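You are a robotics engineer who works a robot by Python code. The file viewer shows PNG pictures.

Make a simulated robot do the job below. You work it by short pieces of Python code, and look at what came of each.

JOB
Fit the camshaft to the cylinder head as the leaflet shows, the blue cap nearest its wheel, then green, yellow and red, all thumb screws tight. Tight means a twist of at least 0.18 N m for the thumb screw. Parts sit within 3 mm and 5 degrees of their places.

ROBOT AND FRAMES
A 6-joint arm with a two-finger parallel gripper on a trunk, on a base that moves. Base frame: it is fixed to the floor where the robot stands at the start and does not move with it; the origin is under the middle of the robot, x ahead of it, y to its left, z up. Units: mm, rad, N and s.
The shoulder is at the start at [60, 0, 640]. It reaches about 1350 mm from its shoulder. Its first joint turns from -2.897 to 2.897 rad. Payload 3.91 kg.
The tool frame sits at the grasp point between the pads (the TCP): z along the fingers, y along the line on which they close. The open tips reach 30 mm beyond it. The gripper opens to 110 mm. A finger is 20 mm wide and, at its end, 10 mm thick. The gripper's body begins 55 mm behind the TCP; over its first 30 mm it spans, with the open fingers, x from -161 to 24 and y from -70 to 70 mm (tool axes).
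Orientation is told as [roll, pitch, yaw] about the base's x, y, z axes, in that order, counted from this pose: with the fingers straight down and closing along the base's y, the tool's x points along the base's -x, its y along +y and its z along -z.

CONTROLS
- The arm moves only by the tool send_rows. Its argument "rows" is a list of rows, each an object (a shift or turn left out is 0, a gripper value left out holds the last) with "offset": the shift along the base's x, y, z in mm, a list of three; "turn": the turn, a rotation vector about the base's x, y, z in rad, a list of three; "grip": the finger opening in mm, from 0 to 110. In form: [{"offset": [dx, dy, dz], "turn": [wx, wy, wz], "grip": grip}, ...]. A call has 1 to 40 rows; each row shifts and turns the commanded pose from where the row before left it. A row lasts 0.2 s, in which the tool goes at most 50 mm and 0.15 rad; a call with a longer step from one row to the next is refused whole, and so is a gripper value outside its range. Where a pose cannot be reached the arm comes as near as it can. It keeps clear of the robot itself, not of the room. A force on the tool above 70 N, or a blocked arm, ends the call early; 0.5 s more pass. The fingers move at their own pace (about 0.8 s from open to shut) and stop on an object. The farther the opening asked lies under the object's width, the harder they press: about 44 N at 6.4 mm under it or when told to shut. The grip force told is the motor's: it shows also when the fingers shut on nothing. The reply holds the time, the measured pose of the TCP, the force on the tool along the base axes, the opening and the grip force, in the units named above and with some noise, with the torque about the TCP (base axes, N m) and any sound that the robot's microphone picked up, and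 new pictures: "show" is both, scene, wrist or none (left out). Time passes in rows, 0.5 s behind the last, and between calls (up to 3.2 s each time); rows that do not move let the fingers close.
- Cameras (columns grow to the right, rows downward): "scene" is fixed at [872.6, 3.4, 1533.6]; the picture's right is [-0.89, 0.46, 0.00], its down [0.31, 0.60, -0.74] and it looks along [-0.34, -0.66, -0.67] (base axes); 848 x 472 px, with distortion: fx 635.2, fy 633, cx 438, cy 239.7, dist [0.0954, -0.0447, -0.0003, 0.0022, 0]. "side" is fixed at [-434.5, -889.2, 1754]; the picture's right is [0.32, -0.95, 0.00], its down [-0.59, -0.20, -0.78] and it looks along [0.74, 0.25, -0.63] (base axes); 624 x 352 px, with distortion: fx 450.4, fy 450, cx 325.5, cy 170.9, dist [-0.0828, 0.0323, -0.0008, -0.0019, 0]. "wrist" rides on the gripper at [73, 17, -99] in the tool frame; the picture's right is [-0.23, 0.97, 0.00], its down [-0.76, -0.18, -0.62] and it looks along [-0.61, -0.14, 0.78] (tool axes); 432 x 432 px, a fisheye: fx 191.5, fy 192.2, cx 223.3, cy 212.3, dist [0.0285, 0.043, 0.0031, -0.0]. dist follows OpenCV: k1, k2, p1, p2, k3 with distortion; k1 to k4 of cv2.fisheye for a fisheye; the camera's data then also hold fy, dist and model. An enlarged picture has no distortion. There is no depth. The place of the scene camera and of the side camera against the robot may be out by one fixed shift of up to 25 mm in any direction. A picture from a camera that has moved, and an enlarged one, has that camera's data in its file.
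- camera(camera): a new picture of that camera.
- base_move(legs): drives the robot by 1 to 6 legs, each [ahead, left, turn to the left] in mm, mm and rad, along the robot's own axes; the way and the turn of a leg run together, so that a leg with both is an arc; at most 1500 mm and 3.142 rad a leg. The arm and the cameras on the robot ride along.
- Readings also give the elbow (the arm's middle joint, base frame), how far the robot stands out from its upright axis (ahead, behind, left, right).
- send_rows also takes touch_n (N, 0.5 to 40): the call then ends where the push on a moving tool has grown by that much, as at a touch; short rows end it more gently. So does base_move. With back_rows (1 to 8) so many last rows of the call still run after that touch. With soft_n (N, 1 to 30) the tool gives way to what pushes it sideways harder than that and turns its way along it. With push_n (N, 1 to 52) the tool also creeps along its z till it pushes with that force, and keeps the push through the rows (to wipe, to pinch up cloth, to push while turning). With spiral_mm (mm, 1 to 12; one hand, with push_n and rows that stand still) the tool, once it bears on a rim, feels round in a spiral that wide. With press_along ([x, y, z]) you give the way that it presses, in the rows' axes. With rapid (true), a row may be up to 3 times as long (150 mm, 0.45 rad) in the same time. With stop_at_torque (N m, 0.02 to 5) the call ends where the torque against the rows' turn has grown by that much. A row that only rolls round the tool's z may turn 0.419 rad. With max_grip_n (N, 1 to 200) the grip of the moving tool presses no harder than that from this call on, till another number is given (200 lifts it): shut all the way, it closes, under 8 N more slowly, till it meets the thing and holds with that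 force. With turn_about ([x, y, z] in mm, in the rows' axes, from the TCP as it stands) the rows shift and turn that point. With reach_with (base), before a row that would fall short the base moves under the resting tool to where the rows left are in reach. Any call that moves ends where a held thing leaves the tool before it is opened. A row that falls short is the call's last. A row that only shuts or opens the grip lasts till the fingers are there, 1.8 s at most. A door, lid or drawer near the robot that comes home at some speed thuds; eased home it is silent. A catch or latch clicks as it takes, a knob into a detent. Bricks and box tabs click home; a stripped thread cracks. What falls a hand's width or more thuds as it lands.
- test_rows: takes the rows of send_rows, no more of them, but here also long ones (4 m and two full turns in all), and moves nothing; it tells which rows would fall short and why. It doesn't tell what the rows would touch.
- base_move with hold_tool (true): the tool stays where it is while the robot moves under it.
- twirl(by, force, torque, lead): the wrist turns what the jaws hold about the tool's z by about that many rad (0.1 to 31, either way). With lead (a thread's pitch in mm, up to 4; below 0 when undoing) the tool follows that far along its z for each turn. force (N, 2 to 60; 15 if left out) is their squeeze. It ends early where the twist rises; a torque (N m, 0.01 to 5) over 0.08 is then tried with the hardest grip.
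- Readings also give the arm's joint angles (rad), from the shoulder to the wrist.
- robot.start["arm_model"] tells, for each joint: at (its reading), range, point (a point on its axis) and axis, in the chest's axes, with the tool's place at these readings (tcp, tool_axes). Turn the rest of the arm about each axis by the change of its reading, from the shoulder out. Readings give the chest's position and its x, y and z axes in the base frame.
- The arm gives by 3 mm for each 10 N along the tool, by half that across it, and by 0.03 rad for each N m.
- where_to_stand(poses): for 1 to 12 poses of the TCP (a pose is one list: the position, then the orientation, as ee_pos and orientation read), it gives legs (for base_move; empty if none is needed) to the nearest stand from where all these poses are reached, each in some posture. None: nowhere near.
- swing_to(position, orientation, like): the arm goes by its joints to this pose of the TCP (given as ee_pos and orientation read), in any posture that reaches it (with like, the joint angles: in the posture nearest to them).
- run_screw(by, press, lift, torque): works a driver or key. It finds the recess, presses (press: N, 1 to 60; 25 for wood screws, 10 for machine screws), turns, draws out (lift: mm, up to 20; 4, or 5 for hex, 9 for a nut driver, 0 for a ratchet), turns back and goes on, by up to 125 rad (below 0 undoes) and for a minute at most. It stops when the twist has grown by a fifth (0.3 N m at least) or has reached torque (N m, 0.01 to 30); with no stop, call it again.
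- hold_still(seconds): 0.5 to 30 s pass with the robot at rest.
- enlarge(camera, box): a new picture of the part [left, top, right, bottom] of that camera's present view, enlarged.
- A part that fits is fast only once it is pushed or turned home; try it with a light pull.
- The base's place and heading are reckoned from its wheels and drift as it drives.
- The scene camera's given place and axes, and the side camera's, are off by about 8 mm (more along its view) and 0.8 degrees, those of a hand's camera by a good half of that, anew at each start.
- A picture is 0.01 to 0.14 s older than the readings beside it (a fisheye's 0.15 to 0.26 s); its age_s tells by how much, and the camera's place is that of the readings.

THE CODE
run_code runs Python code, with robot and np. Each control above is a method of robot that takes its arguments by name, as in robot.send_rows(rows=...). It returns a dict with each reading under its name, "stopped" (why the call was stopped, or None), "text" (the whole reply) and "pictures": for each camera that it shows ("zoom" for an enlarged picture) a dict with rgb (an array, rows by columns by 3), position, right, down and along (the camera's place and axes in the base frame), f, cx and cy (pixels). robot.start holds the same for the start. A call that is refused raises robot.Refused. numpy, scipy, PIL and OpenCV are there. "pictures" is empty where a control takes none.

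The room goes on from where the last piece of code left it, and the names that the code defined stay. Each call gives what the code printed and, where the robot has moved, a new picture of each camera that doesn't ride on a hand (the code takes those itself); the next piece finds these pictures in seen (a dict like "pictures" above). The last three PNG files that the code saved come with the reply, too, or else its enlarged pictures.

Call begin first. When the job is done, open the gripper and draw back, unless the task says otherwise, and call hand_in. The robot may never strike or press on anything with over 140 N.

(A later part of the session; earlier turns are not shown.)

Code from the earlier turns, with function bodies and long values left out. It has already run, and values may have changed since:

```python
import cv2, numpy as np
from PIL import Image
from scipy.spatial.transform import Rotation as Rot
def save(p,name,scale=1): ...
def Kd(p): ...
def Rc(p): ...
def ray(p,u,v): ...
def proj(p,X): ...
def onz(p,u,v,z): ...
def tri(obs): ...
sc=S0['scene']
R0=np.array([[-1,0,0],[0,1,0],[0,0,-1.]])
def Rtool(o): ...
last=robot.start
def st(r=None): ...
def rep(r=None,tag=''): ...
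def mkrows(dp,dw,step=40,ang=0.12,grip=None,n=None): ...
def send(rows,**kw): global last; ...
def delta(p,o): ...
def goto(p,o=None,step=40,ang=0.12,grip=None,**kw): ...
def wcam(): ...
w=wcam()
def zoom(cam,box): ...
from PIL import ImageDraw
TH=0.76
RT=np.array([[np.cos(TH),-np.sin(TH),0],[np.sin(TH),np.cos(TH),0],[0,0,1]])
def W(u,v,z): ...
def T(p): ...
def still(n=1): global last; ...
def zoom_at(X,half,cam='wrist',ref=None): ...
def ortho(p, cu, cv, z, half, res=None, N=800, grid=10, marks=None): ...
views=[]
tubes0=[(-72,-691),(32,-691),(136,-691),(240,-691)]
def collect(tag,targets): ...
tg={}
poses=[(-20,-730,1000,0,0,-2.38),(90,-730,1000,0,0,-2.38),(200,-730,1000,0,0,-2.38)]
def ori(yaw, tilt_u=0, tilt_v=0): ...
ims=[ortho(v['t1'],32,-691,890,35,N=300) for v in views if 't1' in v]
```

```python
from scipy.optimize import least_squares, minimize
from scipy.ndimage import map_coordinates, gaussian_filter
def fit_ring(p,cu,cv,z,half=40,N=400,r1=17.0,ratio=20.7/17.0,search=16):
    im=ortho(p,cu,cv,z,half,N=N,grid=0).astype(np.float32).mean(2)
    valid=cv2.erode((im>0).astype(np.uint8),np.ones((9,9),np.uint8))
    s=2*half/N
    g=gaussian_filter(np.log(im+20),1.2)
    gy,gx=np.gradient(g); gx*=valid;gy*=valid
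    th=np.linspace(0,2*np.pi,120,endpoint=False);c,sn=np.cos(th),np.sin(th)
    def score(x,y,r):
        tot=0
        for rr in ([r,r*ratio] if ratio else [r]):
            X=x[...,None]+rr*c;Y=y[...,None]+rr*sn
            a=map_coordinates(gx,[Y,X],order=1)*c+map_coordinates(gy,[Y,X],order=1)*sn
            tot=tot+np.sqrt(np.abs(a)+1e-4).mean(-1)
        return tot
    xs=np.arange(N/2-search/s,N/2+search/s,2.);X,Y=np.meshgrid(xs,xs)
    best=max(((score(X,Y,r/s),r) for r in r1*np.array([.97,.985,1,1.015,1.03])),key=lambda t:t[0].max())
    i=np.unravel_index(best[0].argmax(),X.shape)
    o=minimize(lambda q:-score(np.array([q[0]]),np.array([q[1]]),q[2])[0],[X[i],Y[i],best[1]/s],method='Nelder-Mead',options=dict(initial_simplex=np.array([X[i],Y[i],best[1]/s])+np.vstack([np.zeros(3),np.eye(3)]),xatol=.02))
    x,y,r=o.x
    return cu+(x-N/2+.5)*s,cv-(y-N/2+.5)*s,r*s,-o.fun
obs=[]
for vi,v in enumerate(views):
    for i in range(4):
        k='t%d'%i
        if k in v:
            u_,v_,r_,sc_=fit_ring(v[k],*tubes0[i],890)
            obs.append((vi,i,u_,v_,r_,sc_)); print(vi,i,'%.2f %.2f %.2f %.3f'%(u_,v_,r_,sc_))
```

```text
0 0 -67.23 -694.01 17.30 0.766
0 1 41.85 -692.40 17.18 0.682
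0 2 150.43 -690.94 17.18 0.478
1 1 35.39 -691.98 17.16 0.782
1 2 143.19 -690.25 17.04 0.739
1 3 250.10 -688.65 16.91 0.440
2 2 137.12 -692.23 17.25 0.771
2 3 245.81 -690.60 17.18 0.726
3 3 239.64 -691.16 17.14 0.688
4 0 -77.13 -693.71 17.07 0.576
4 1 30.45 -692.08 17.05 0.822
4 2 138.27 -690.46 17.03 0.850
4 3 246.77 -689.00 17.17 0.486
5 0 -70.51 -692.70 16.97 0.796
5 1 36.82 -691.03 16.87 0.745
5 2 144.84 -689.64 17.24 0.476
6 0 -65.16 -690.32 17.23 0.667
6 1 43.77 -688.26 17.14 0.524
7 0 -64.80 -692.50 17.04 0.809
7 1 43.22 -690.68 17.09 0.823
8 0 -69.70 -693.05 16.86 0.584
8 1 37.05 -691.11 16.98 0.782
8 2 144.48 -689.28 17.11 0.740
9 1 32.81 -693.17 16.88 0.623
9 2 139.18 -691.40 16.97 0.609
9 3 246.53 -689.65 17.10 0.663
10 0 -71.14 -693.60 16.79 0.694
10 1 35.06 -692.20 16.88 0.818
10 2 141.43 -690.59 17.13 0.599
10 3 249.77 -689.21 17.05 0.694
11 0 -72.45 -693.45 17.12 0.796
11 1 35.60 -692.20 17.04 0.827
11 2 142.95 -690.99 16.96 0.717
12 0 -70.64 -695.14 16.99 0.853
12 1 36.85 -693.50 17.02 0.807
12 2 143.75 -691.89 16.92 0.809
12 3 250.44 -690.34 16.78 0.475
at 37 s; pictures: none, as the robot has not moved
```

```python
# nominal mount from pictures
def mount(p):
    Rt=Rtool(p['eo']); return Rt.T@(p['position']-p['ee']),Rt.T@Rc(p).T
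ms=[mount(v['ref']) for v in views]
print(np.array([m[0] for m in ms]))
print(np.array([Rot.from_matrix(m[1]@ms[0][1].T).as_rotvec() for m in ms])*1000)
print(views[0]['ref']['right'].tolist())
def corr(p,h):
    q=dict(p); Rt=Rtool(p['eo'])
    q['position']=np.array(p['position'])+Rt@h[:3]
    dR=Rt@Rot.from_rotvec(h[3:6]).as_matrix()@Rt.T
    for k in('right','down','along'): q[k]=dR@np.array(p[k])
    return q
good=[o for o in obs if o[5]>0.55]
pix=[proj(views[vi]['t%d'%i],W(u_,v_,890))[0] for vi,i,u_,v_,r_,s_ in good]
def res(x):
    h=x[:6];P=x[6:].reshape(4,3);out=[]
    for (vi,i,*_),uv in zip(good,pix):
        q=corr(views[vi]['t%d'%i],h)
        X=T(onz(q,uv[0],uv[1],P[i,2])); out+=list(X[:2]-P[i,:2])
    return np.array(out+list(h[:3]/50)+list(h[3:]/0.1))
x0=np.r_[np.zeros(6),np.array([[u,v,893] for u,v in tubes0]).ravel()]
sol=least_squares(res,x0,x_scale=np.r_[1,1,1,.005,.005,.005,np.ones(12)])
print(sol.x[:6],sol.x[6:].reshape(4,3),np.sqrt(np.mean(sol.fun**2)))
print(np.sqrt(np.diag(np.linalg.inv(sol.jac.T@sol.jac)))*np.sqrt(np.mean(sol.fun**2)))
for o,r_ in zip(good,sol.fun[:-6].reshape(-1,2)): print(o[:2],r_)
```

```text
[[ 74.196  16.377 -99.933]
 [ 72.409  18.505 -97.919]
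 [ 73.629  17.388 -99.73 ]
 [ 73.857  17.875 -98.43 ]
 [ 72.707  19.303 -99.115]
 [ 72.397  17.284 -97.107]
 [ 75.662  16.211 -99.56 ]
 [ 73.067  16.45  -97.83 ]
 [ 73.338  14.057 -98.855]
 [ 72.662  15.109 -97.182]
 [ 74.447  16.5   -96.422]
 [ 72.931  17.044 -98.406]
 [ 73.177  18.339 -96.153]]
[[ 0.     0.    -0.   ]
 [-0.777  1.155 -1.967]
 [-1.837 -0.797 -3.201]
 [-1.453  0.906 -3.259]
 [ 2.551  0.578 -1.09 ]
 [-1.101  3.425 -0.393]
 [-0.922  2.585 -0.016]
 [-0.011  0.883 -2.027]
 [ 0.356  2.782 -0.338]
 [-0.408  2.979 -0.477]
 [-2.346  1.366 -2.945]
 [-0.47  -0.98  -1.813]
 [-0.436  1.403  0.053]]
[-0.5052, 0.8629, -0.0021]
[-3.844  1.253  7.032  0.004 -0.006  0.01 ] [[ -63.183 -694.265  894.159]
 [  39.364 -693.719  894.27 ]
 [ 141.292 -692.992  893.943]
 [ 243.363 -692.596  894.854]] 0.3577003746390334
[0.34  0.364 0.474 0.002 0.002 0.001 0.232 0.171 0.421 0.136 0.13  0.37  0.135 0.142 0.44  0.248 0.209 0.716]
(0, 0) [-0.455 -0.58 ]
(0, 1) [ 0.37  -0.629]
(1, 1) [-0.279  0.771]
(1, 2) [0.058 0.708]
(2, 2) [-0.133 -0.128]
(2, 3) [ 0.265 -0.09 ]
(3, 3) [-0.662  0.285]
(4, 0) [-0.422 -0.22 ]
(4, 1) [ 0.02  -0.212]
(4, 2) [ 0.583 -0.442]
(5, 0) [ 0.796 -0.537]
(5, 1) [ 0.364 -0.48 ]
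(6, 0) [0.387 0.688]
(7, 0) [-0.205 -0.029]
(7, 1) [-0.029 -0.076]
(8, 0) [-0.201  0.623]
(8, 1) [-0.536  0.68 ]
(8, 2) [-0.325  0.569]
(9, 1) [0.541 0.143]
(9, 2) [ 0.078 -0.007]
(9, 3) [ 0.342 -0.189]
(10, 0) [0.509 0.002]
(10, 1) [ 0.145 -0.034]
(10, 2) [-0.284 -0.032]
(10, 3) [ 0.056 -0.007]
(11, 0) [-0.223  0.107]
(11, 1) [-0.382  0.012]
(11, 2) [-0.063 -0.273]
(12, 0) [-0.187 -0.054]
(12, 1) [-0.214 -0.175]
(12, 2) [ 0.087 -0.396]
at 37 s; pictures: none, as the robot has not moved
```

```python
for i in range(8):
    still(); w=wcam()
    print(last['ee_pos'],last['orientation'],w['position'],w['along'].tolist(),last['joint angles'],last['wrist_force'],last['moment'])
for i in range(4):
    r=send([{'offset':[0,0,0]}],show='wrist'); w=r['pictures']['wrist']
    print(last['ee_pos'],last['orientation'],w['position'],w['along'].tolist(),last['joint angles'],last['wrist_force'],last['moment'])
```

```text
[544.6, -488.8, 1019.0] [0.0, -0.002, 0.763] [ 479.  -526.9 1117.7] [0.5379, 0.3178, -0.7808] [0.787, 0.147, 0.0, 1.497, 0.002, 1.492, -1.552] [-0.2, -0.6, -1.1] [-0.02, 0.04, -0.01]
[544.6, -488.8, 1019.0] [0.0, -0.002, 0.763] [ 479.1 -526.9 1117.7] [0.5378, 0.3179, -0.7808] [0.787, 0.147, 0.0, 1.496, 0.002, 1.492, -1.552] [0.3, 0.8, 0.0] [0.0, -0.02, 0.01]
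[544.6, -488.8, 1019.0] [0.0, -0.002, 0.763] [ 479.1 -526.9 1117.7] [0.5378, 0.3179, -0.7808] [0.787, 0.147, 0.0, 1.496, 0.002, 1.492, -1.552] [0.0, -0.2, 0.5] [-0.02, 0.0, 0.03]
[544.6, -488.8, 1019.0] [0.0, -0.002, 0.763] [ 479.1 -526.9 1117.7] [0.5378, 0.3179, -0.7808] [0.787, 0.147, 0.0, 1.496, 0.002, 1.492, -1.552] [-0.6, 0.8, -0.7] [-0.02, 0.01, 0.01]
[544.6, -488.8, 1019.0] [0.0, -0.002, 0.763] [ 479.1 -526.9 1117.7] [0.5378, 0.3179, -0.7808] [0.787, 0.147, 0.0, 1.496, 0.002, 1.492, -1.552] [1.1, -0.7, -0.4] [-0.04, -0.03, -0.01]
[544.6, -488.8, 1019.0] [0.0, -0.002, 0.763] [ 479.1 -526.9 1117.7] [0.5378, 0.3179, -0.7808] [0.787, 0.147, 0.0, 1.496, 0.002, 1.492, -1.552] [-0.4, -0.4, 0.3] [0.01, 0.01, 0.02]
[544.6, -488.8, 1019.0] [0.0, -0.002, 0.763] [ 479.1 -526.9 1117.7] [0.5378, 0.3179, -0.7808] [0.787, 0.147, 0.0, 1.496, 0.002, 1.492, -1.552] [-1.2, 0.5, -0.1] [-0.02, -0.01, 0.0]
[544.6, -488.8, 1019.0] [0.0, -0.002, 0.763] [ 479.1 -526.9 1117.7] [0.5378, 0.3179, -0.7808] [0.787, 0.147, 0.0, 1.496, 0.002, 1.492, -1.552] [-0.1, 0.4, -0.2] [0.02, 0.0, -0.03]
[544.6, -488.8, 1019.0] [0.0, -0.002, 0.763] [ 479.1 -526.9 1117.7] [0.5378, 0.3179, -0.7809] [0.787, 0.147, 0.0, 1.496, 0.002, 1.492, -1.552] [-0.1, 0.4, -1.1] [-0.01, 0.02, 0.0]
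[544.6, -488.8, 1019.0] [0.0, -0.002, 0.763] [ 479.1 -526.9 1117.7] [0.5378, 0.318, -0.7808] [0.787, 0.147, 0.0, 1.496, 0.002, 1.492, -1.552] [-0.2, -0.5, -0.1] [0.02, -0.03, -0.01]
[544.6, -488.8, 1019.0] [0.0, -0.002, 0.763] [ 479.1 -526.9 1117.7] [0.5378, 0.3179, -0.7808] [0.787, 0.147, 0.0, 1.496, 0.002, 1.492, -1.552] [0.1, 0.2, 0.5] [0.01, -0.02, 0.05]
[544.6, -488.8, 1019.0] [0.0, -0.002, 0.763] [ 479.1 -526.9 1117.7] [0.5378, 0.3179, -0.7809] [0.787, 0.147, 0.0, 1.496, 0.002, 1.492, -1.552] [-0.8, 0.5, 0.4] [0.02, -0.03, 0.0]
at 42 s; pictures: scene, side
```

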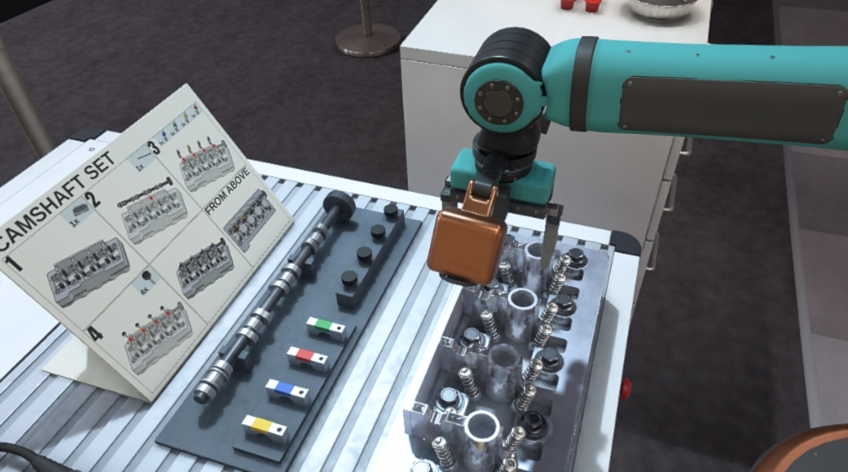

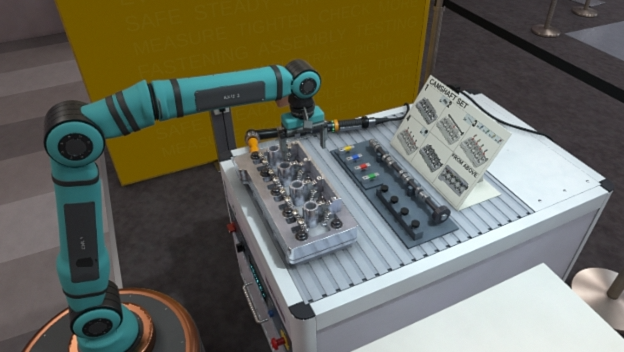

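```python
mp=np.mean([m[0] for m in ms],0); mR=Rot.from_matrix([m[1] for m in ms]).mean().as_matrix()
print(mp,mR.T)
def corr2(p,h,al,be):
    q=dict(p); Rt=Rtool(p['eo'])
    pos=al*(p['ee']+Rt@mp)+(1-al)*np.array(p['position'])
    Rg=Rc(p).T; Re=Rt@mR
    Rm=Rot.from_rotvec(be*Rot.from_matrix(Re@Rg.T).as_rotvec()).as_matrix()@Rg
    q['position']=pos+Rt@h[:3]
    dR=Rt@Rot.from_rotvec(h[3:6]).as_matrix()@Rt.T
    Rm=dR@Rm
    q['right'],q['down'],q['along']=Rm.T
    return q
for al,be in [(0,0),(1,1),(0,1),(1,0),(.5,.5),(.25,.25),(-.25,-.25)]:
    def res2(x):
        h=x[:6];P=x[6:].reshape(4,3);out=[]
        for (vi,i,*_),uv in zip(good,pix):
            q=corr2(views[vi]['t%d'%i],h,al,be)
            X=T(onz(q,uv[0],uv[1],P[i,2])); out+=list(X[:2]-P[i,:2])
        return np.array(out+list(h[:3]/50)+list(h[3:]/0.1))
    s2=least_squares(res2,sol.x,x_scale=np.r_[1,1,1,.005,.005,.005,np.ones(12)])
    print(al,be,s2.x[:6],np.sqrt(np.mean(s2.fun**2)))
for v,P in zip(views,[(-20,-730,990),(85,-730,990),(190,-730,990),(280,-730,990),(190,-740,1000),(70,-740,1000),(-40,-740,1000),(-20,-730,1000),(90,-730,1000),(200,-730,1000),(130,-730,1020),(90,-730,1020),(60,-730,1020)]):
    p=v['ref']; Rt=Rc(p).T@mR.T
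    print(T(p['ee'])-P,T(p['position']-Rt@mp)-P,Rot.from_matrix(Rt@R0.T).as_euler('xyz'),p['eo'])
```

```text
[ 73.421  16.957 -98.203] [[-0.227  0.974 -0.   ]
 [-0.762 -0.178 -0.623]
 [-0.607 -0.141  0.782]]
0 0 [-3.844  1.253  7.032  0.004 -0.006  0.01 ] 0.35770037463903764
1 1 [-4.221  1.068  9.606  0.007 -0.008  0.009] 0.6135681949051791
0 1 [-4.656  1.684  5.649  0.007 -0.001  0.009] 0.40999311226669527
1 0 [-3.395  0.72  11.06   0.005 -0.013  0.01 ] 0.5336149079995027
0.5 0.5 [-4.014  1.195  8.346  0.006 -0.007  0.01 ] 0.286511627929772
0.25 0.25 [-3.925  1.232  7.696  0.005 -0.006  0.01 ] 0.2500932079495196
-0.25 -0.25 [-3.773  1.257  6.356  0.003 -0.005  0.011] 0.5273979117541503
[0.1   1.435 0.6  ] [-0.568  0.713  2.44 ] [-0.003 -0.001  0.759] [-0.002  0.     0.76 ]
[-1.498 -0.961  0.   ] [-0.459  0.656 -0.294] [-0.001 -0.     0.761] [-0.001  0.     0.76 ]
[ 1.919 -0.258 -1.5  ] [1.94  0.434 0.161] [ 0.002 -0.004  0.76 ] [ 0.001 -0.002  0.758]
[-0.65  -0.442  1.3  ] [-1.021  0.709  1.54 ] [ 0.002 -0.002  0.76 ] [ 0.001 -0.002  0.758]
[-2.839  2.124 -0.8  ] [-0.815  1.352  0.228] [-0.    -0.002 -0.809] [ 0.003 -0.001 -0.809]
[2.263 0.407 1.3  ] [ 2.566 -0.387  0.028] [-0.006  0.005 -0.808] [-0.007  0.003 -0.807]
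[ 0.5  -2.22 -1.4 ] [-0.315  0.173 -0.154] [ 0.001  0.    -0.809] [ 0.001 -0.001 -0.808]
[-0.063  2.279  1.7  ] [-0.461  2.784  1.364] [ 0.    -0.002 -2.384] [ 0.001 -0.002 -2.385]
[-1.648 -2.535  0.7  ] [-1.597  0.524  1.261] [-0.003  0.003 -2.375] [-0.002  0.001 -2.374]
[1.776 1.549 0.1  ] [ 1.211  3.47  -1.059] [ 0.003  0.003 -2.385] [ 0.003  0.001 -2.384]
[-0.366 -1.486 -0.5  ] [-0.536  0.215 -1.69 ] [ 0.001  0.451 -0.806] [-0.002  0.451 -0.808]
[-1.1    0.945 -1.1  ] [-0.288  1.064 -1.069] [0.003 0.449 0.764] [0.003 0.451 0.763]
[ 2.209 -0.865  1.3  ] [ 2.249  1.116 -0.107] [0.402 0.098 0.774] [0.402 0.097 0.775]
at 42 s; pictures: none, as the robot has not moved
```

```python
al=be=0.33
s2=least_squares(res2,sol.x,x_scale=np.r_[1,1,1,.005,.005,.005,np.ones(12)])
H=s2.x[:6].copy(); TUB=s2.x[6:].reshape(4,3).copy(); print(H,TUB,np.sqrt(np.mean(s2.fun**2)))
def C(p): return corr2(p,H,0.33,0.33)
CP=mp+H[:3]; CR=Rot.from_rotvec(H[3:]).as_matrix()@mR   # camera in tool
def toolpose(q):
    Rt=Rc(q).T@CR.T; return q['position']-Rt@CP,Rt
ims=[]
for v in views:
    if 'b1' in v: ims.append(ortho(C(v['b1']),TUB[1,0],-748,887,40,N=400))
while len(ims)%4: ims.append(ims[0]*0)
save(np.vstack([np.hstack(ims[i:i+4]) for i in range(0,len(ims),4)]),'a.png')
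```

```text
[-3.952  1.222  7.905  0.005 -0.006  0.01 ] [[ -63.111 -694.722  893.904]
 [  39.17  -694.102  893.903]
 [ 141.062 -693.484  893.634]
 [ 243.32  -693.06   894.037]] 0.24403223512728184
at 42 s; pictures: a.png
```

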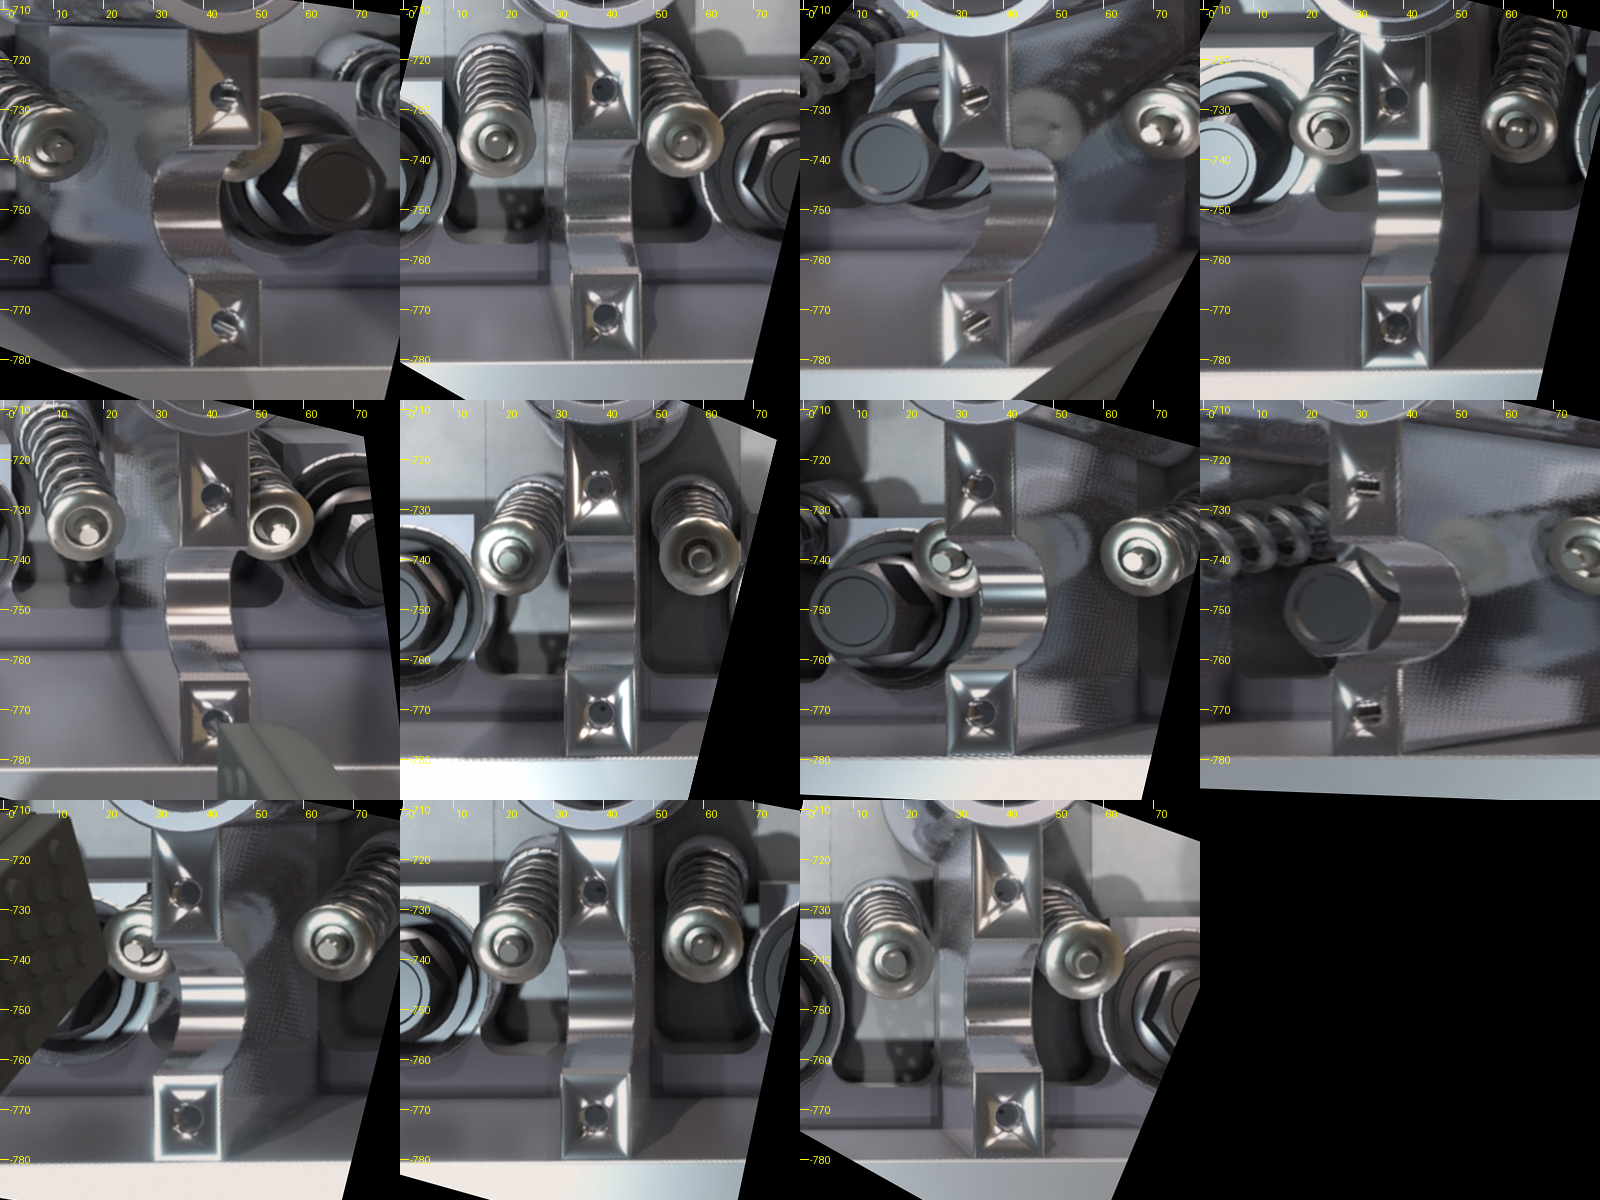

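```python
ims=[]
for v in views:
    if 'b1' in v: ims.append(ortho(C(v['b1']),TUB[1,0],-748,893.7,40,N=400,marks=[(39.4,-726.3,3),(39.7,-770.3,3)]))
while len(ims)%4: ims.append(ims[0]*0)
save(np.vstack([np.hstack(ims[i:i+4]) for i in range(0,len(ims),4)]),'a.png')
```

```text
at 42 s; pictures: a.png
```

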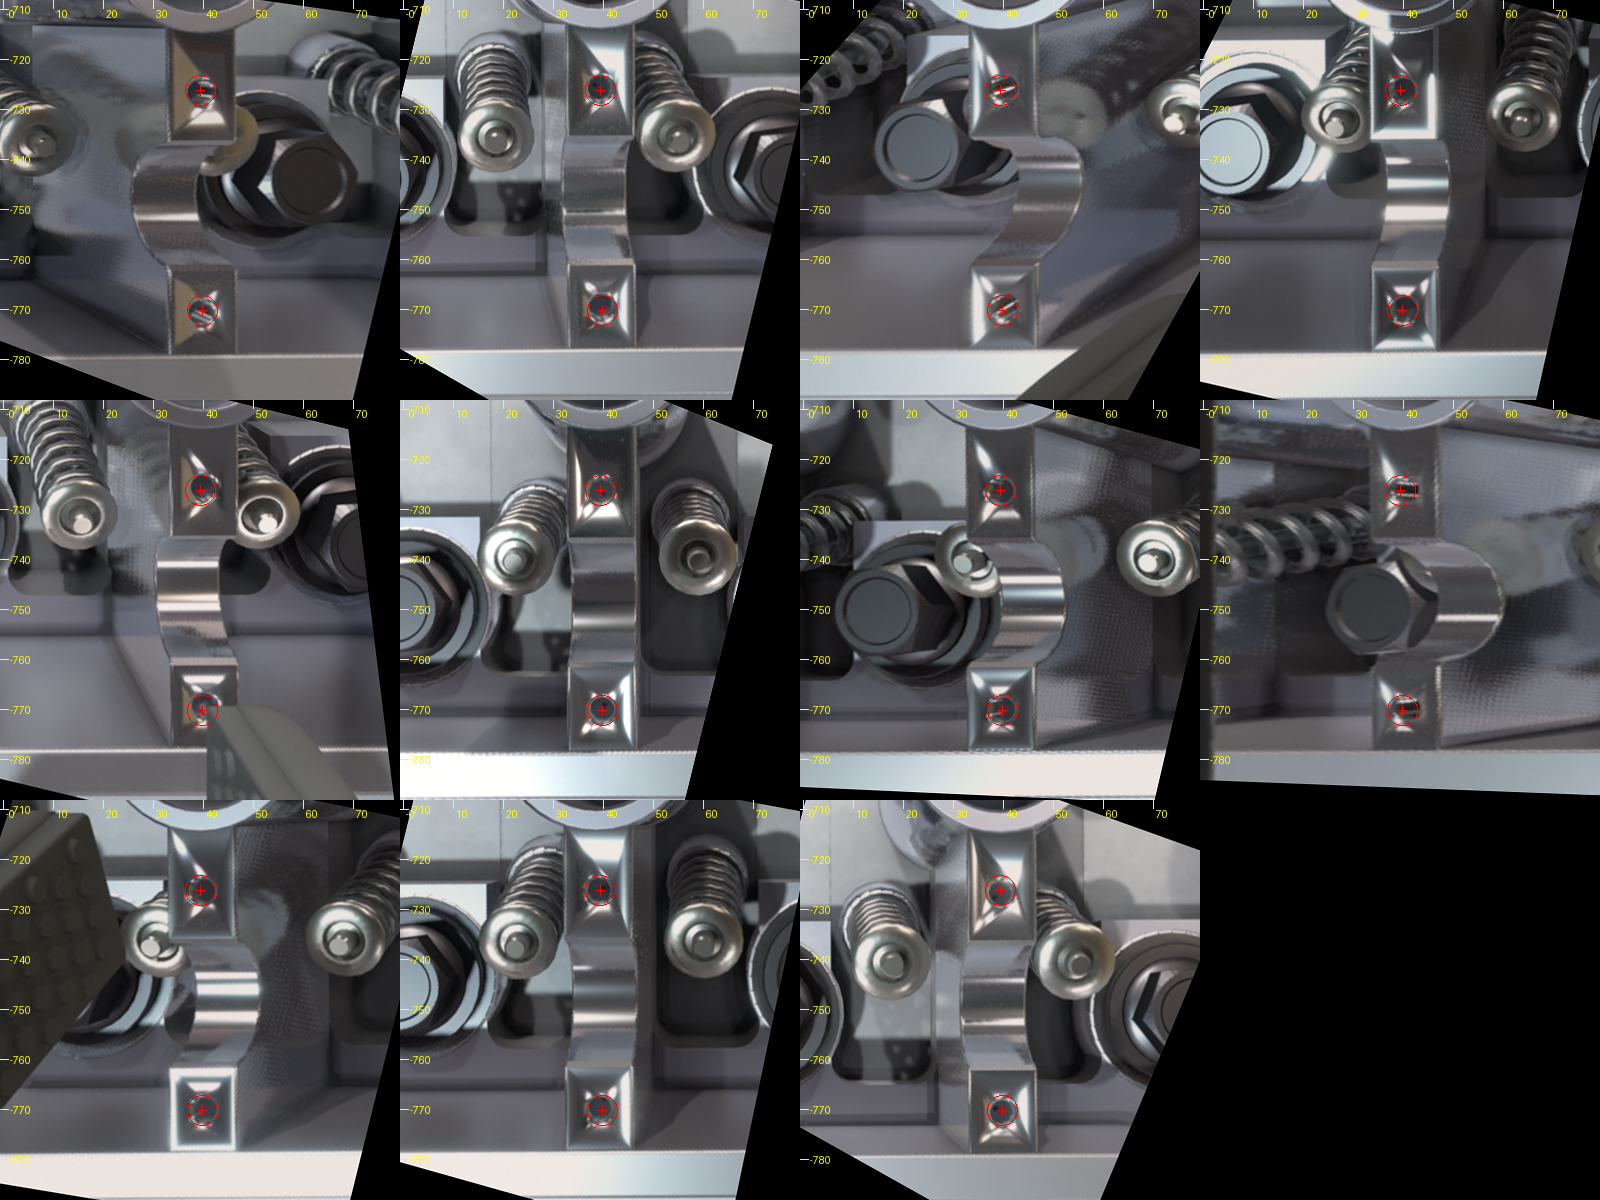

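```python
cmd_p=np.array(last['ee_pos'],float); cmd_o=np.array(last['orientation'],float)
def look(X,half,ref=None):
    return C(zoom_at(X,half,ref=ref))
def est():
    w=wcam(); w['ee']=np.array(last['ee_pos']);w['eo']=np.array(last['orientation']);w['cam']='wrist'
    p,Rt=toolpose(C(w)); return p,Rot.from_matrix(Rt@R0.T).as_euler('xyz')
def delta(p,o):
    pe,oe=est()
    dp=np.array(p,float)-pe
    dw=(Rot.from_euler('xyz',o)*Rot.from_euler('xyz',oe).inv()).as_rotvec() if o is not None else np.zeros(3)
    return dp,dw
def test(path):
    pe,oe=est();rows=[]
    for p,o in path:
        dw=(Rot.from_euler('xyz',o)*Rot.from_euler('xyz',oe).inv()).as_rotvec()
        rows.append({'offset':list(map(float,np.array(p)-pe)),'turn':list(map(float,dw))}); pe=np.array(p);oe=o
    return robot.test_rows(rows=rows)['text']
O=[0,0,0.76]
print(test([(W(60,-990,960),O),(W(60,-1000,900),O),(W(-130,-1000,900),O),(W(300,-1000,900),O),(W(40,-1085,830),O),(W(40,-1085,790),O),(W(40,-1085,900),O)]))
```

```text
every row is in reach
at 42 s; pictures: scene, side
```

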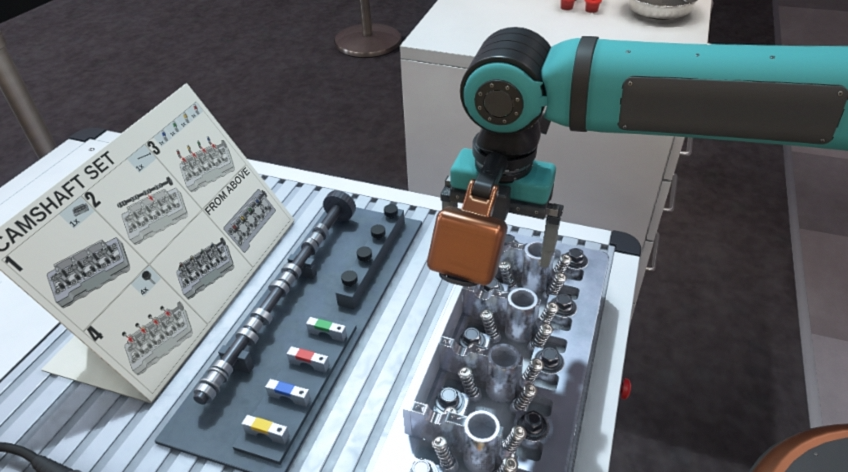

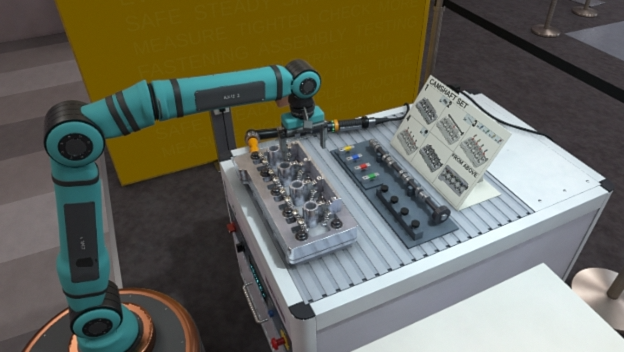

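```python
AM=robot.start['arm_model']
def fk(q):
    R=np.eye(3);t=np.zeros(3);pts=[]
    for i in range(7):
        a=np.array(AM['axis'][i]);p=np.array(AM['point'][i])
        pts.append(R@p+t)
        if np.linalg.norm(a)>0:
            Ri=Rot.from_rotvec(a/np.linalg.norm(a)*(q[i]-AM['at'][i])).as_matrix()
            t=R@(p-Ri@p)+t;R=R@Ri
    ch=np.array(last['chest position'])
    return np.array(pts)+ch,R@np.array(AM['tcp'])+t+ch,R@np.array(AM['tool_axes']).T
def ik(p,o):
    q0=np.array(last['joint angles'])
    def f(q):
        _,tp,R=fk(q); return np.r_[tp-p,300*Rot.from_matrix(R@Rtool(o).T).as_rotvec(),0.01*(q-q0)]
    return least_squares(f,q0).x
for P in [(40,-1085,790),(40,-1085,800),(90,-988,795),(-10,-985,810),(40,-955,790)]:
    q=ik(W(*P),O);pts,tp,_=fk(q)
    print(P,q);print(np.array([T(x) for x in pts[3:]]))
print('table edge',T(onz(sc,636,260,750)),T(onz(sc,610,470,750)))
```

```text
(40, -1085, 790) [ 0.814  0.906  0.     0.71   0.001  1.53  -1.574]
[[   41.967  -536.386   971.377]
 [   41.426  -713.194  1010.342]
 [   40.046 -1085.056   995.006]
 [   40.054 -1084.958   925.005]]
(40, -1085, 800) [ 0.814  0.908 -0.     0.688  0.001  1.549 -1.574]
[[   41.96   -536.962   970.518]
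 [   41.424  -712.964  1012.976]
 [   40.046 -1085.056  1005.006]
 [   40.054 -1084.958   935.005]]
(90, -988, 795) [ 0.762  0.671  0.     1.13   0.001  1.345 -1.522]
[[  63.578 -445.004 1077.422]
 [  72.474 -625.741 1083.293]
 [  90.051 -988.056 1000.006]
 [  90.054 -987.958  930.005]]
(-10, -985, 810) [ 0.868  0.661  0.     1.118  0.001  1.366 -1.628]
[[  21.054 -440.758 1081.181]
 [  10.84  -621.266 1090.787]
 [  -9.96  -985.055 1015.006]
 [  -9.946 -984.958  945.005]]
(40, -955, 790) [ 0.815  0.606 -0.     1.25   0.001  1.29  -1.575]
[[  42.314 -416.497 1102.472]
 [  41.63  -597.498 1098.293]
 [  40.045 -955.056  995.006]
 [  40.054 -954.958  925.005]]
table edge [-244.897 -534.58   750.   ] [ 166.396 -525.258  750.   ]
at 42 s; pictures: none, as the robot has not moved
```

```python
goto(W(40,-900,1000),O)
tv=[]
tg2={'wheel':(W(-178,-1085,790),45),'j0':(W(-60,-1085,790),45),'j1':(W(40,-1085,790),45),'j2':(W(140,-1085,790),45),'j3':(W(240,-1085,790),45)}
for i in range(4):
    tg2['s%d'%i]=(W(-185+60*i,-984,805),24); tg2['c%d'%i]=(W(88+60*i,-988,783),40)
for P in [(-110,-1010,910),(10,-1010,910),(140,-1010,910),(280,-1000,900)]:
    goto(W(*P),O); tv.append(collect(str(P),tg2))
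save(ortho(C(tv[0]['ref']),-100,-1040,790,150,grid=20),'a.png')
save(ortho(C(tv[2]['ref']),140,-1040,790,150,grid=20),'b.png')
```

```text
(-110, -1010, 910) ['wheel', 'j0', 'j1', 's0', 'c0', 's1', 's2', 's3'] [616.9, -808.7, 911.7] [0.0, 0.005, 0.753]
(10, -1010, 910) ['j0', 'j1', 'j2', 'c0', 'c1', 's2', 'c2', 's3'] [703.6, -725.5, 909.2] [0.004, -0.004, 0.763]
(140, -1010, 910) ['j1', 'j2', 'j3', 'c0', 'c1', 'c2', 'c3'] [797.1, -638.2, 909.8] [-0.004, -0.002, 0.764]
(280, -1000, 900) ['j3', 'c2', 'c3'] [892.6, -533.2, 901.1] [-0.002, 0.003, 0.756]
at 52 s; pictures: scene, side, a.png, b.png
```

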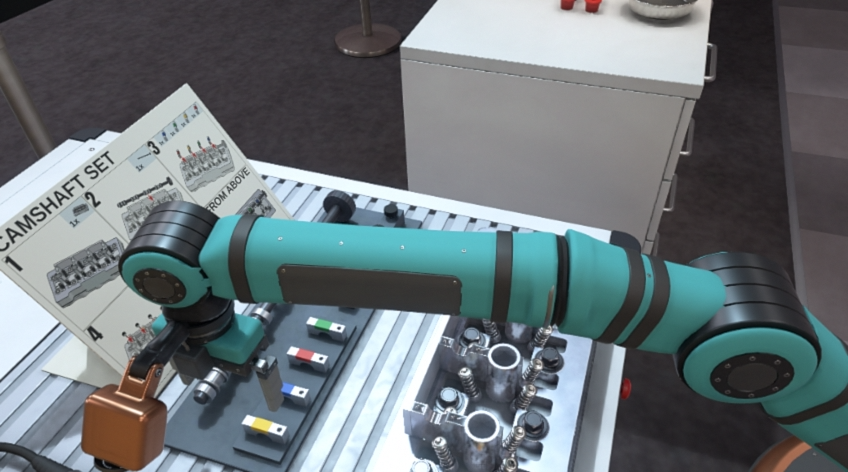

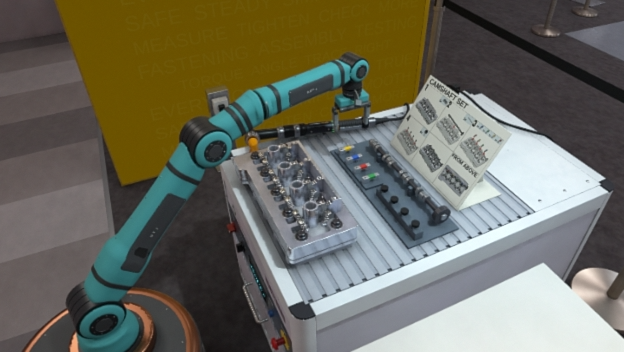

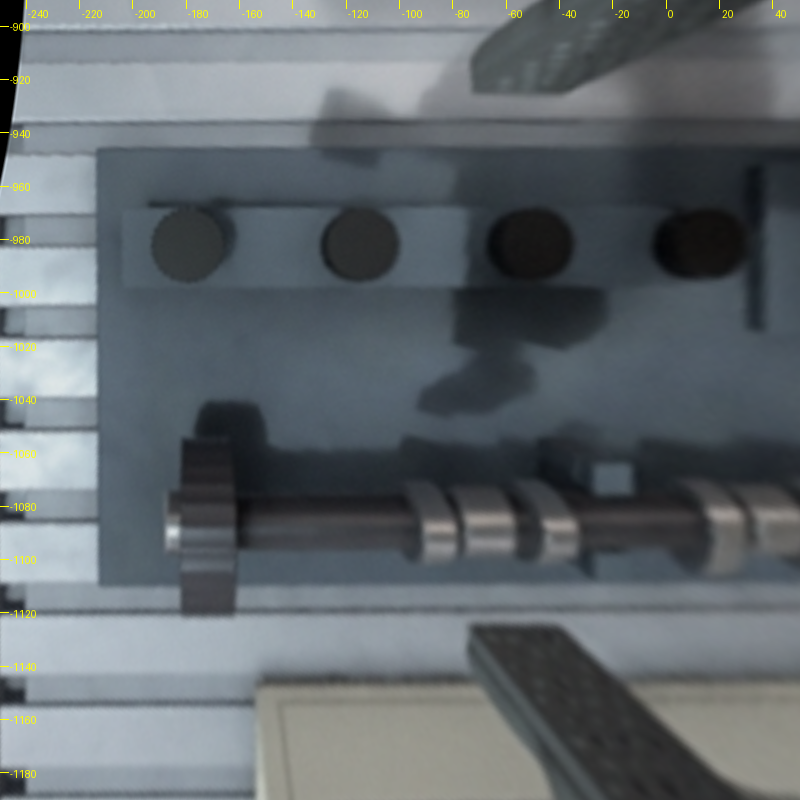

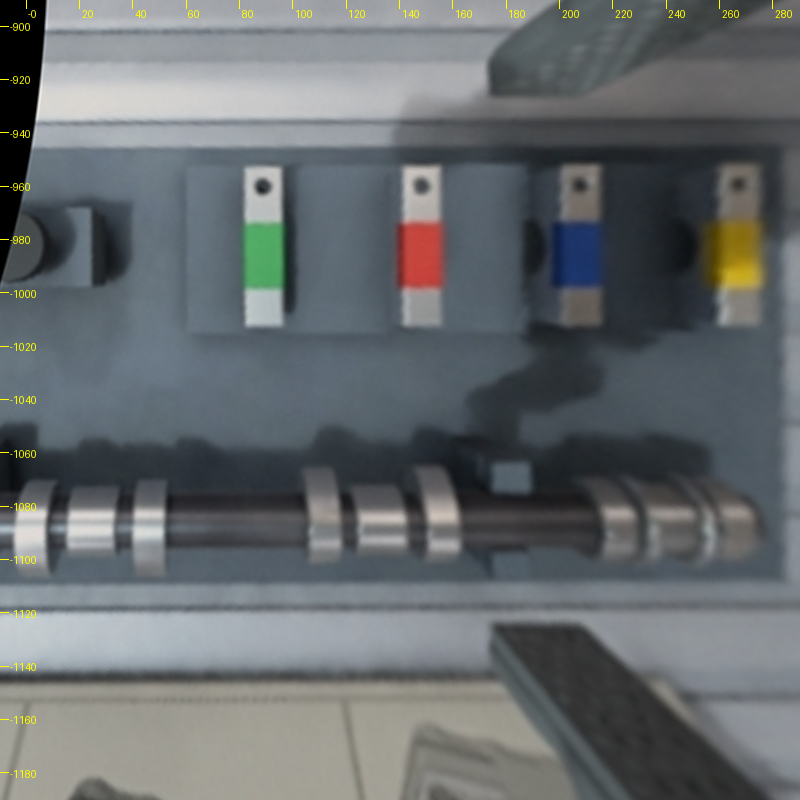

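```python
def grid(ims,n):
    ims=list(ims)
    while len(ims)%n: ims.append(ims[0]*0)
    return np.vstack([np.hstack(ims[i:i+n]) for i in range(0,len(ims),n)])
ims=[]
for vi,k,u in [(0,'wheel',-172),(0,'j0',-75),(1,'j0',-75),(0,'j1',27),(1,'j1',27),(2,'j1',27),(1,'j2',129),(2,'j2',129),(2,'j3',231),(3,'j3',231)]:
    ims.append(ortho(C(tv[vi][k]),u,-1086,792,45,N=400))
save(grid(ims,4),'a.png')
save(grid([tv[0]['c0']['rgb'],tv[1]['c0']['rgb'],tv[2]['c0']['rgb'],tv[0]['s3']['rgb'],tv[0]['s2']['rgb'],tv[1]['s2']['rgb']],3),'b.png')
```

```text
at 52 s; pictures: a.png, b.png
```

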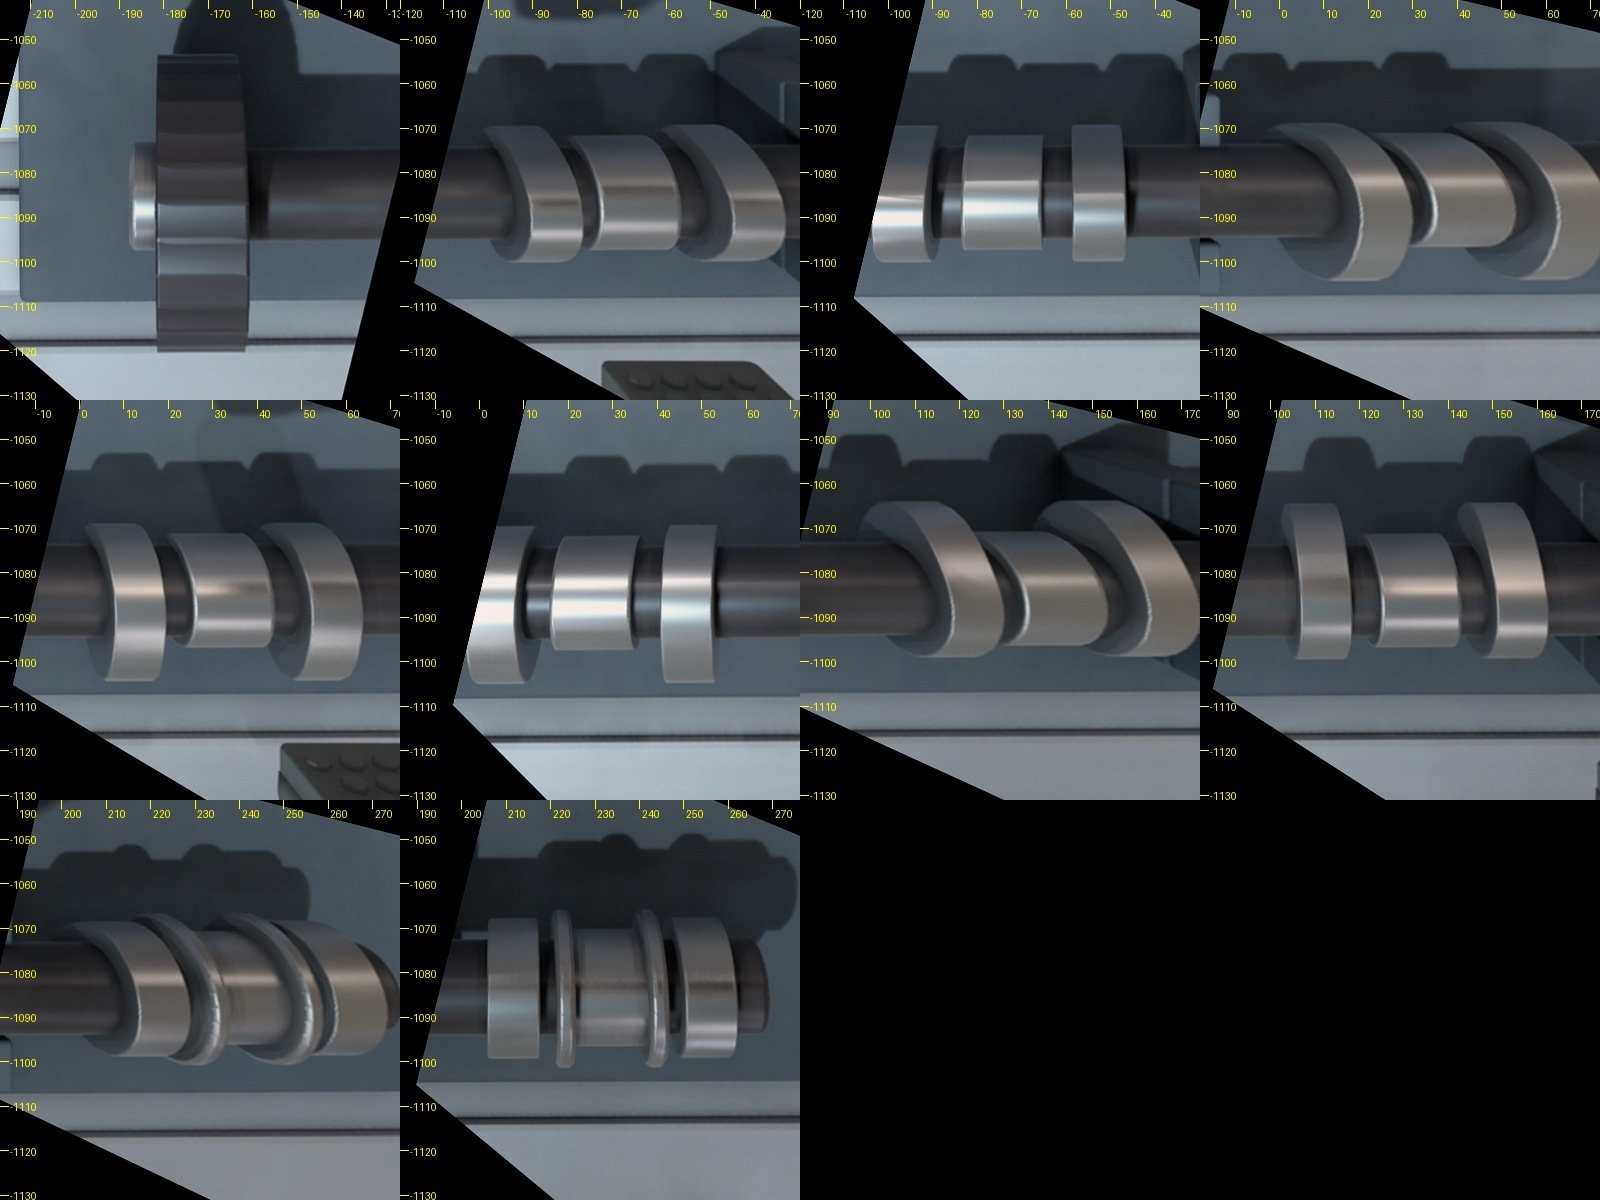

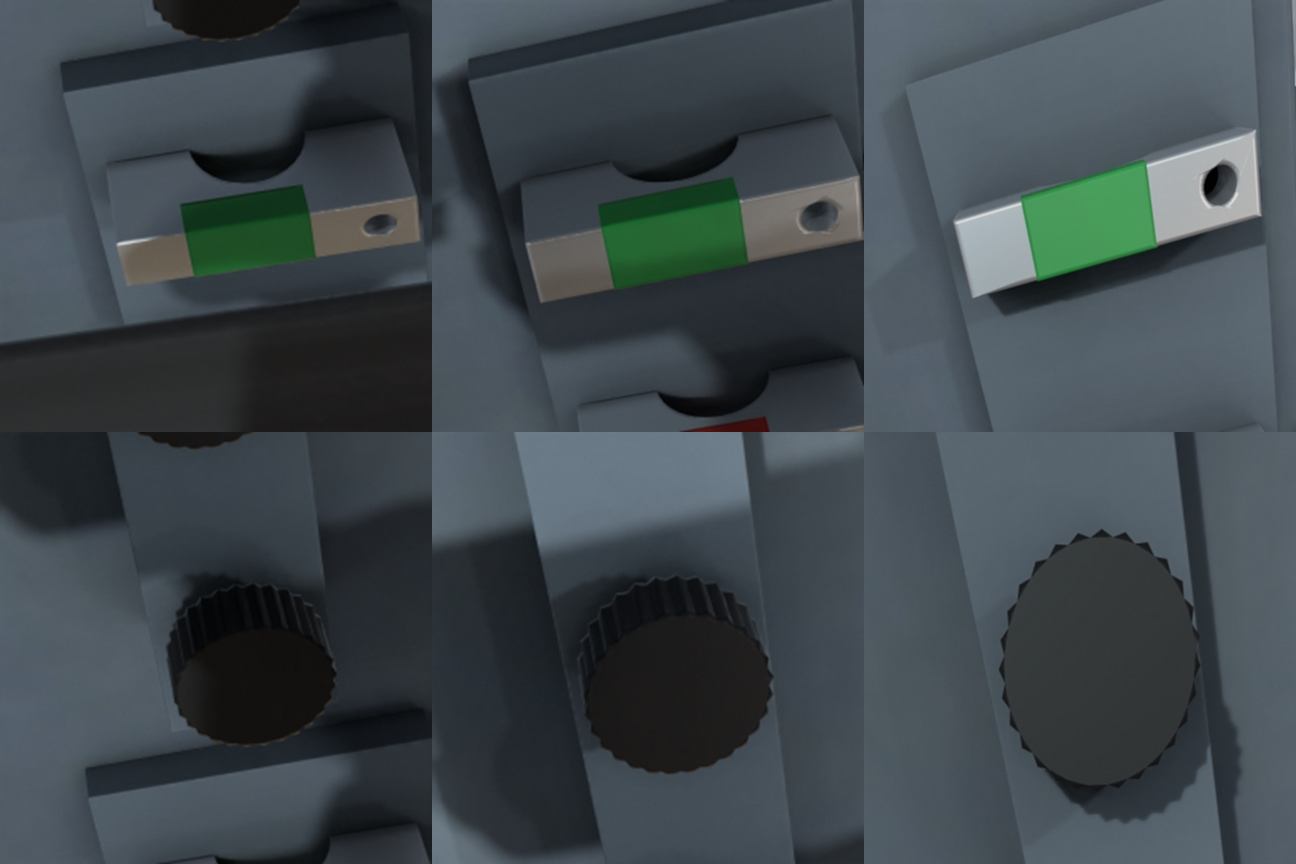

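```python
def overlay(p,curves,scale=1,col=(255,0,0)):
    im=Image.fromarray(p['rgb']).resize((int(p['rgb'].shape[1]*scale),int(p['rgb'].shape[0]*scale)),Image.BICUBIC);d=ImageDraw.Draw(im)
    for c in curves:
        uv=(proj(p,c)+.5)*scale-.5
        if len(uv)==1:
            x,y=uv[0];d.line([x-5,y,x+5,y],fill=col);d.line([x,y-5,x,y+5],fill=col)
        else: d.line([tuple(x) for x in uv],fill=col)
    return np.array(im)
def ring_u(u,v,z,r,a0=-0.3,a1=2.6): 
    return np.array([W(u,v+r*np.cos(a),z+r*np.sin(a)) for a in np.linspace(a0,a1,30)])
def fitsz(im,n=520):
    out=np.zeros((n,n,3),np.uint8); s=n/max(im.shape[:2]); im=cv2.resize(im,None,fx=s,fy=s,interpolation=cv2.INTER_AREA); out[:im.shape[0],:im.shape[1]]=im[:n,:n]; return out
def shaftov(u0,v0,z0,sl):
    ims=[]
    for vi,j in [(0,0),(1,0),(1,1),(2,1),(2,2),(3,3)]:
        u=u0+102.1*j;v=v0+sl*102.1*j
        cs=[ring_u(u-8.5,v,z0,12),ring_u(u+8.5,v,z0,12)]
        for a in(-0.43,np.pi-0.43): cs.append(np.array([W(u+d,v+12*np.cos(a+0.86),z0+12*np.sin(a+0.86)) for d in(-8.5,8.5)]))
        ims.append(fitsz(overlay(C(tv[vi]['j%d'%j]),cs,1.2)))
    save(grid(ims,3),'a.png')
shaftov(-73.8,-1082.1,797,0.004)
```

```text
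at 52 s; pictures: a.png
```

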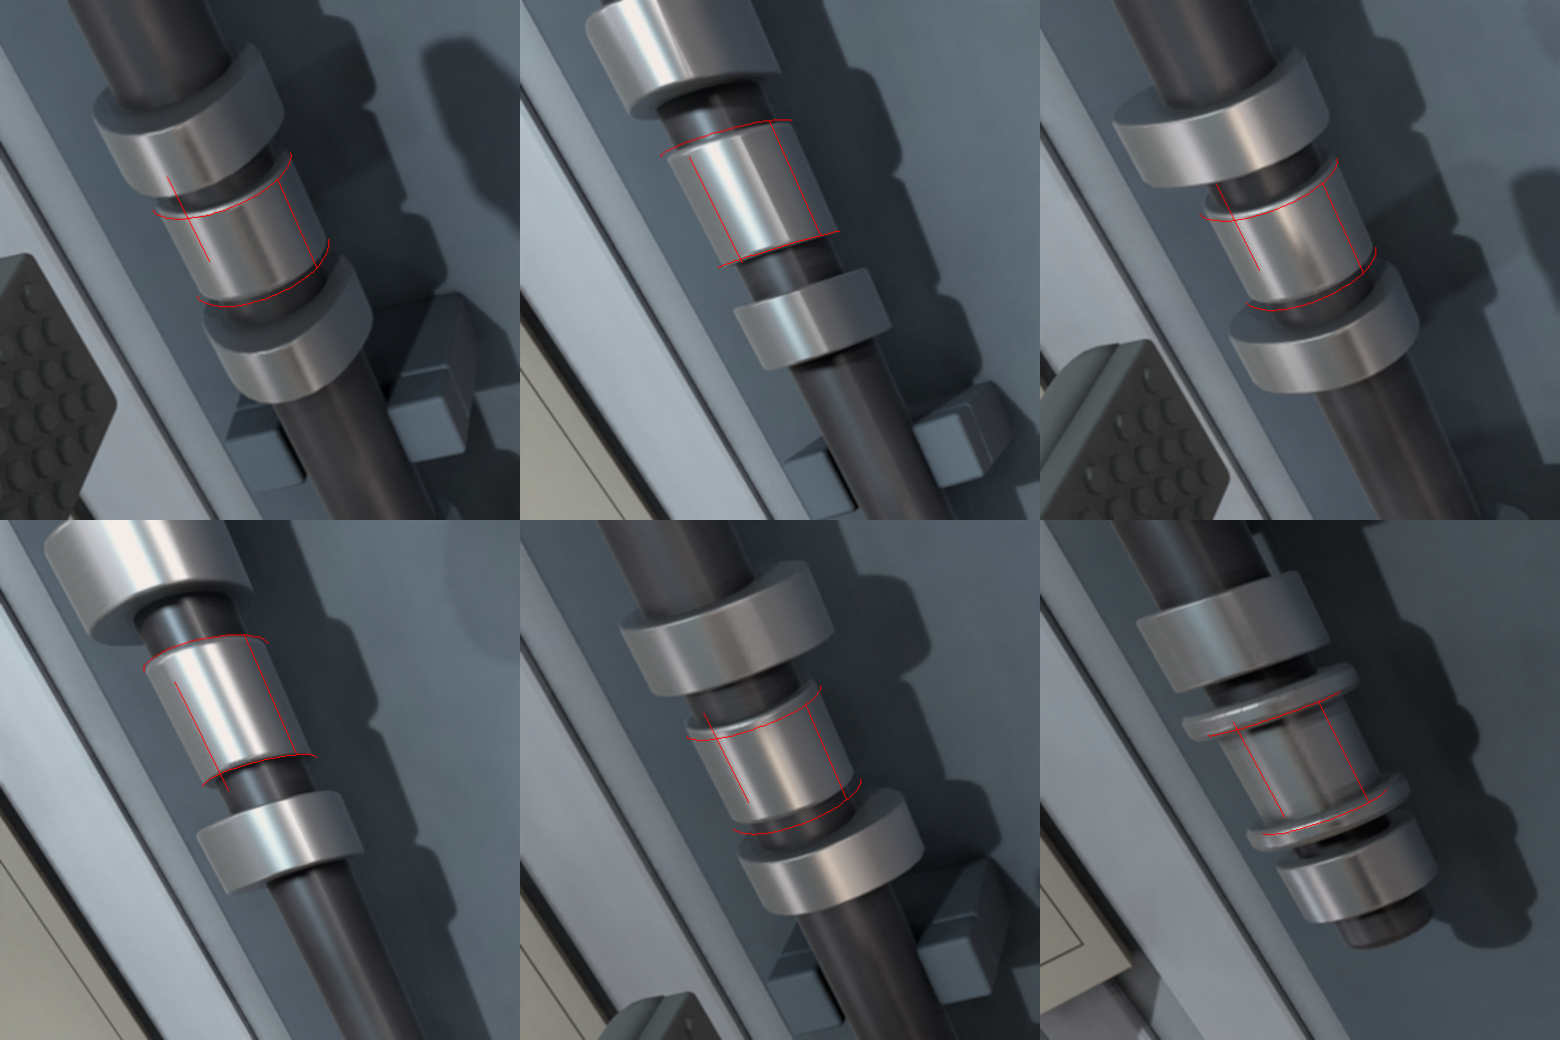

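```python
goto(W(100,-990,940),O)
goto(W(-60,-1050,930),ori(-0.81,-0.45,0)); still()
w=wcam();save(w,'w.png',2)
la=look(W(-85,-1212,812),70); lb=look(W(50,-1212,812),70); lc=look(W(-85,-1270,915),75)
save(la,'a.png',2);save(lb,'b.png',2)
```

```text
at 58 s; pictures: scene, side, w.png, a.png, b.png
```

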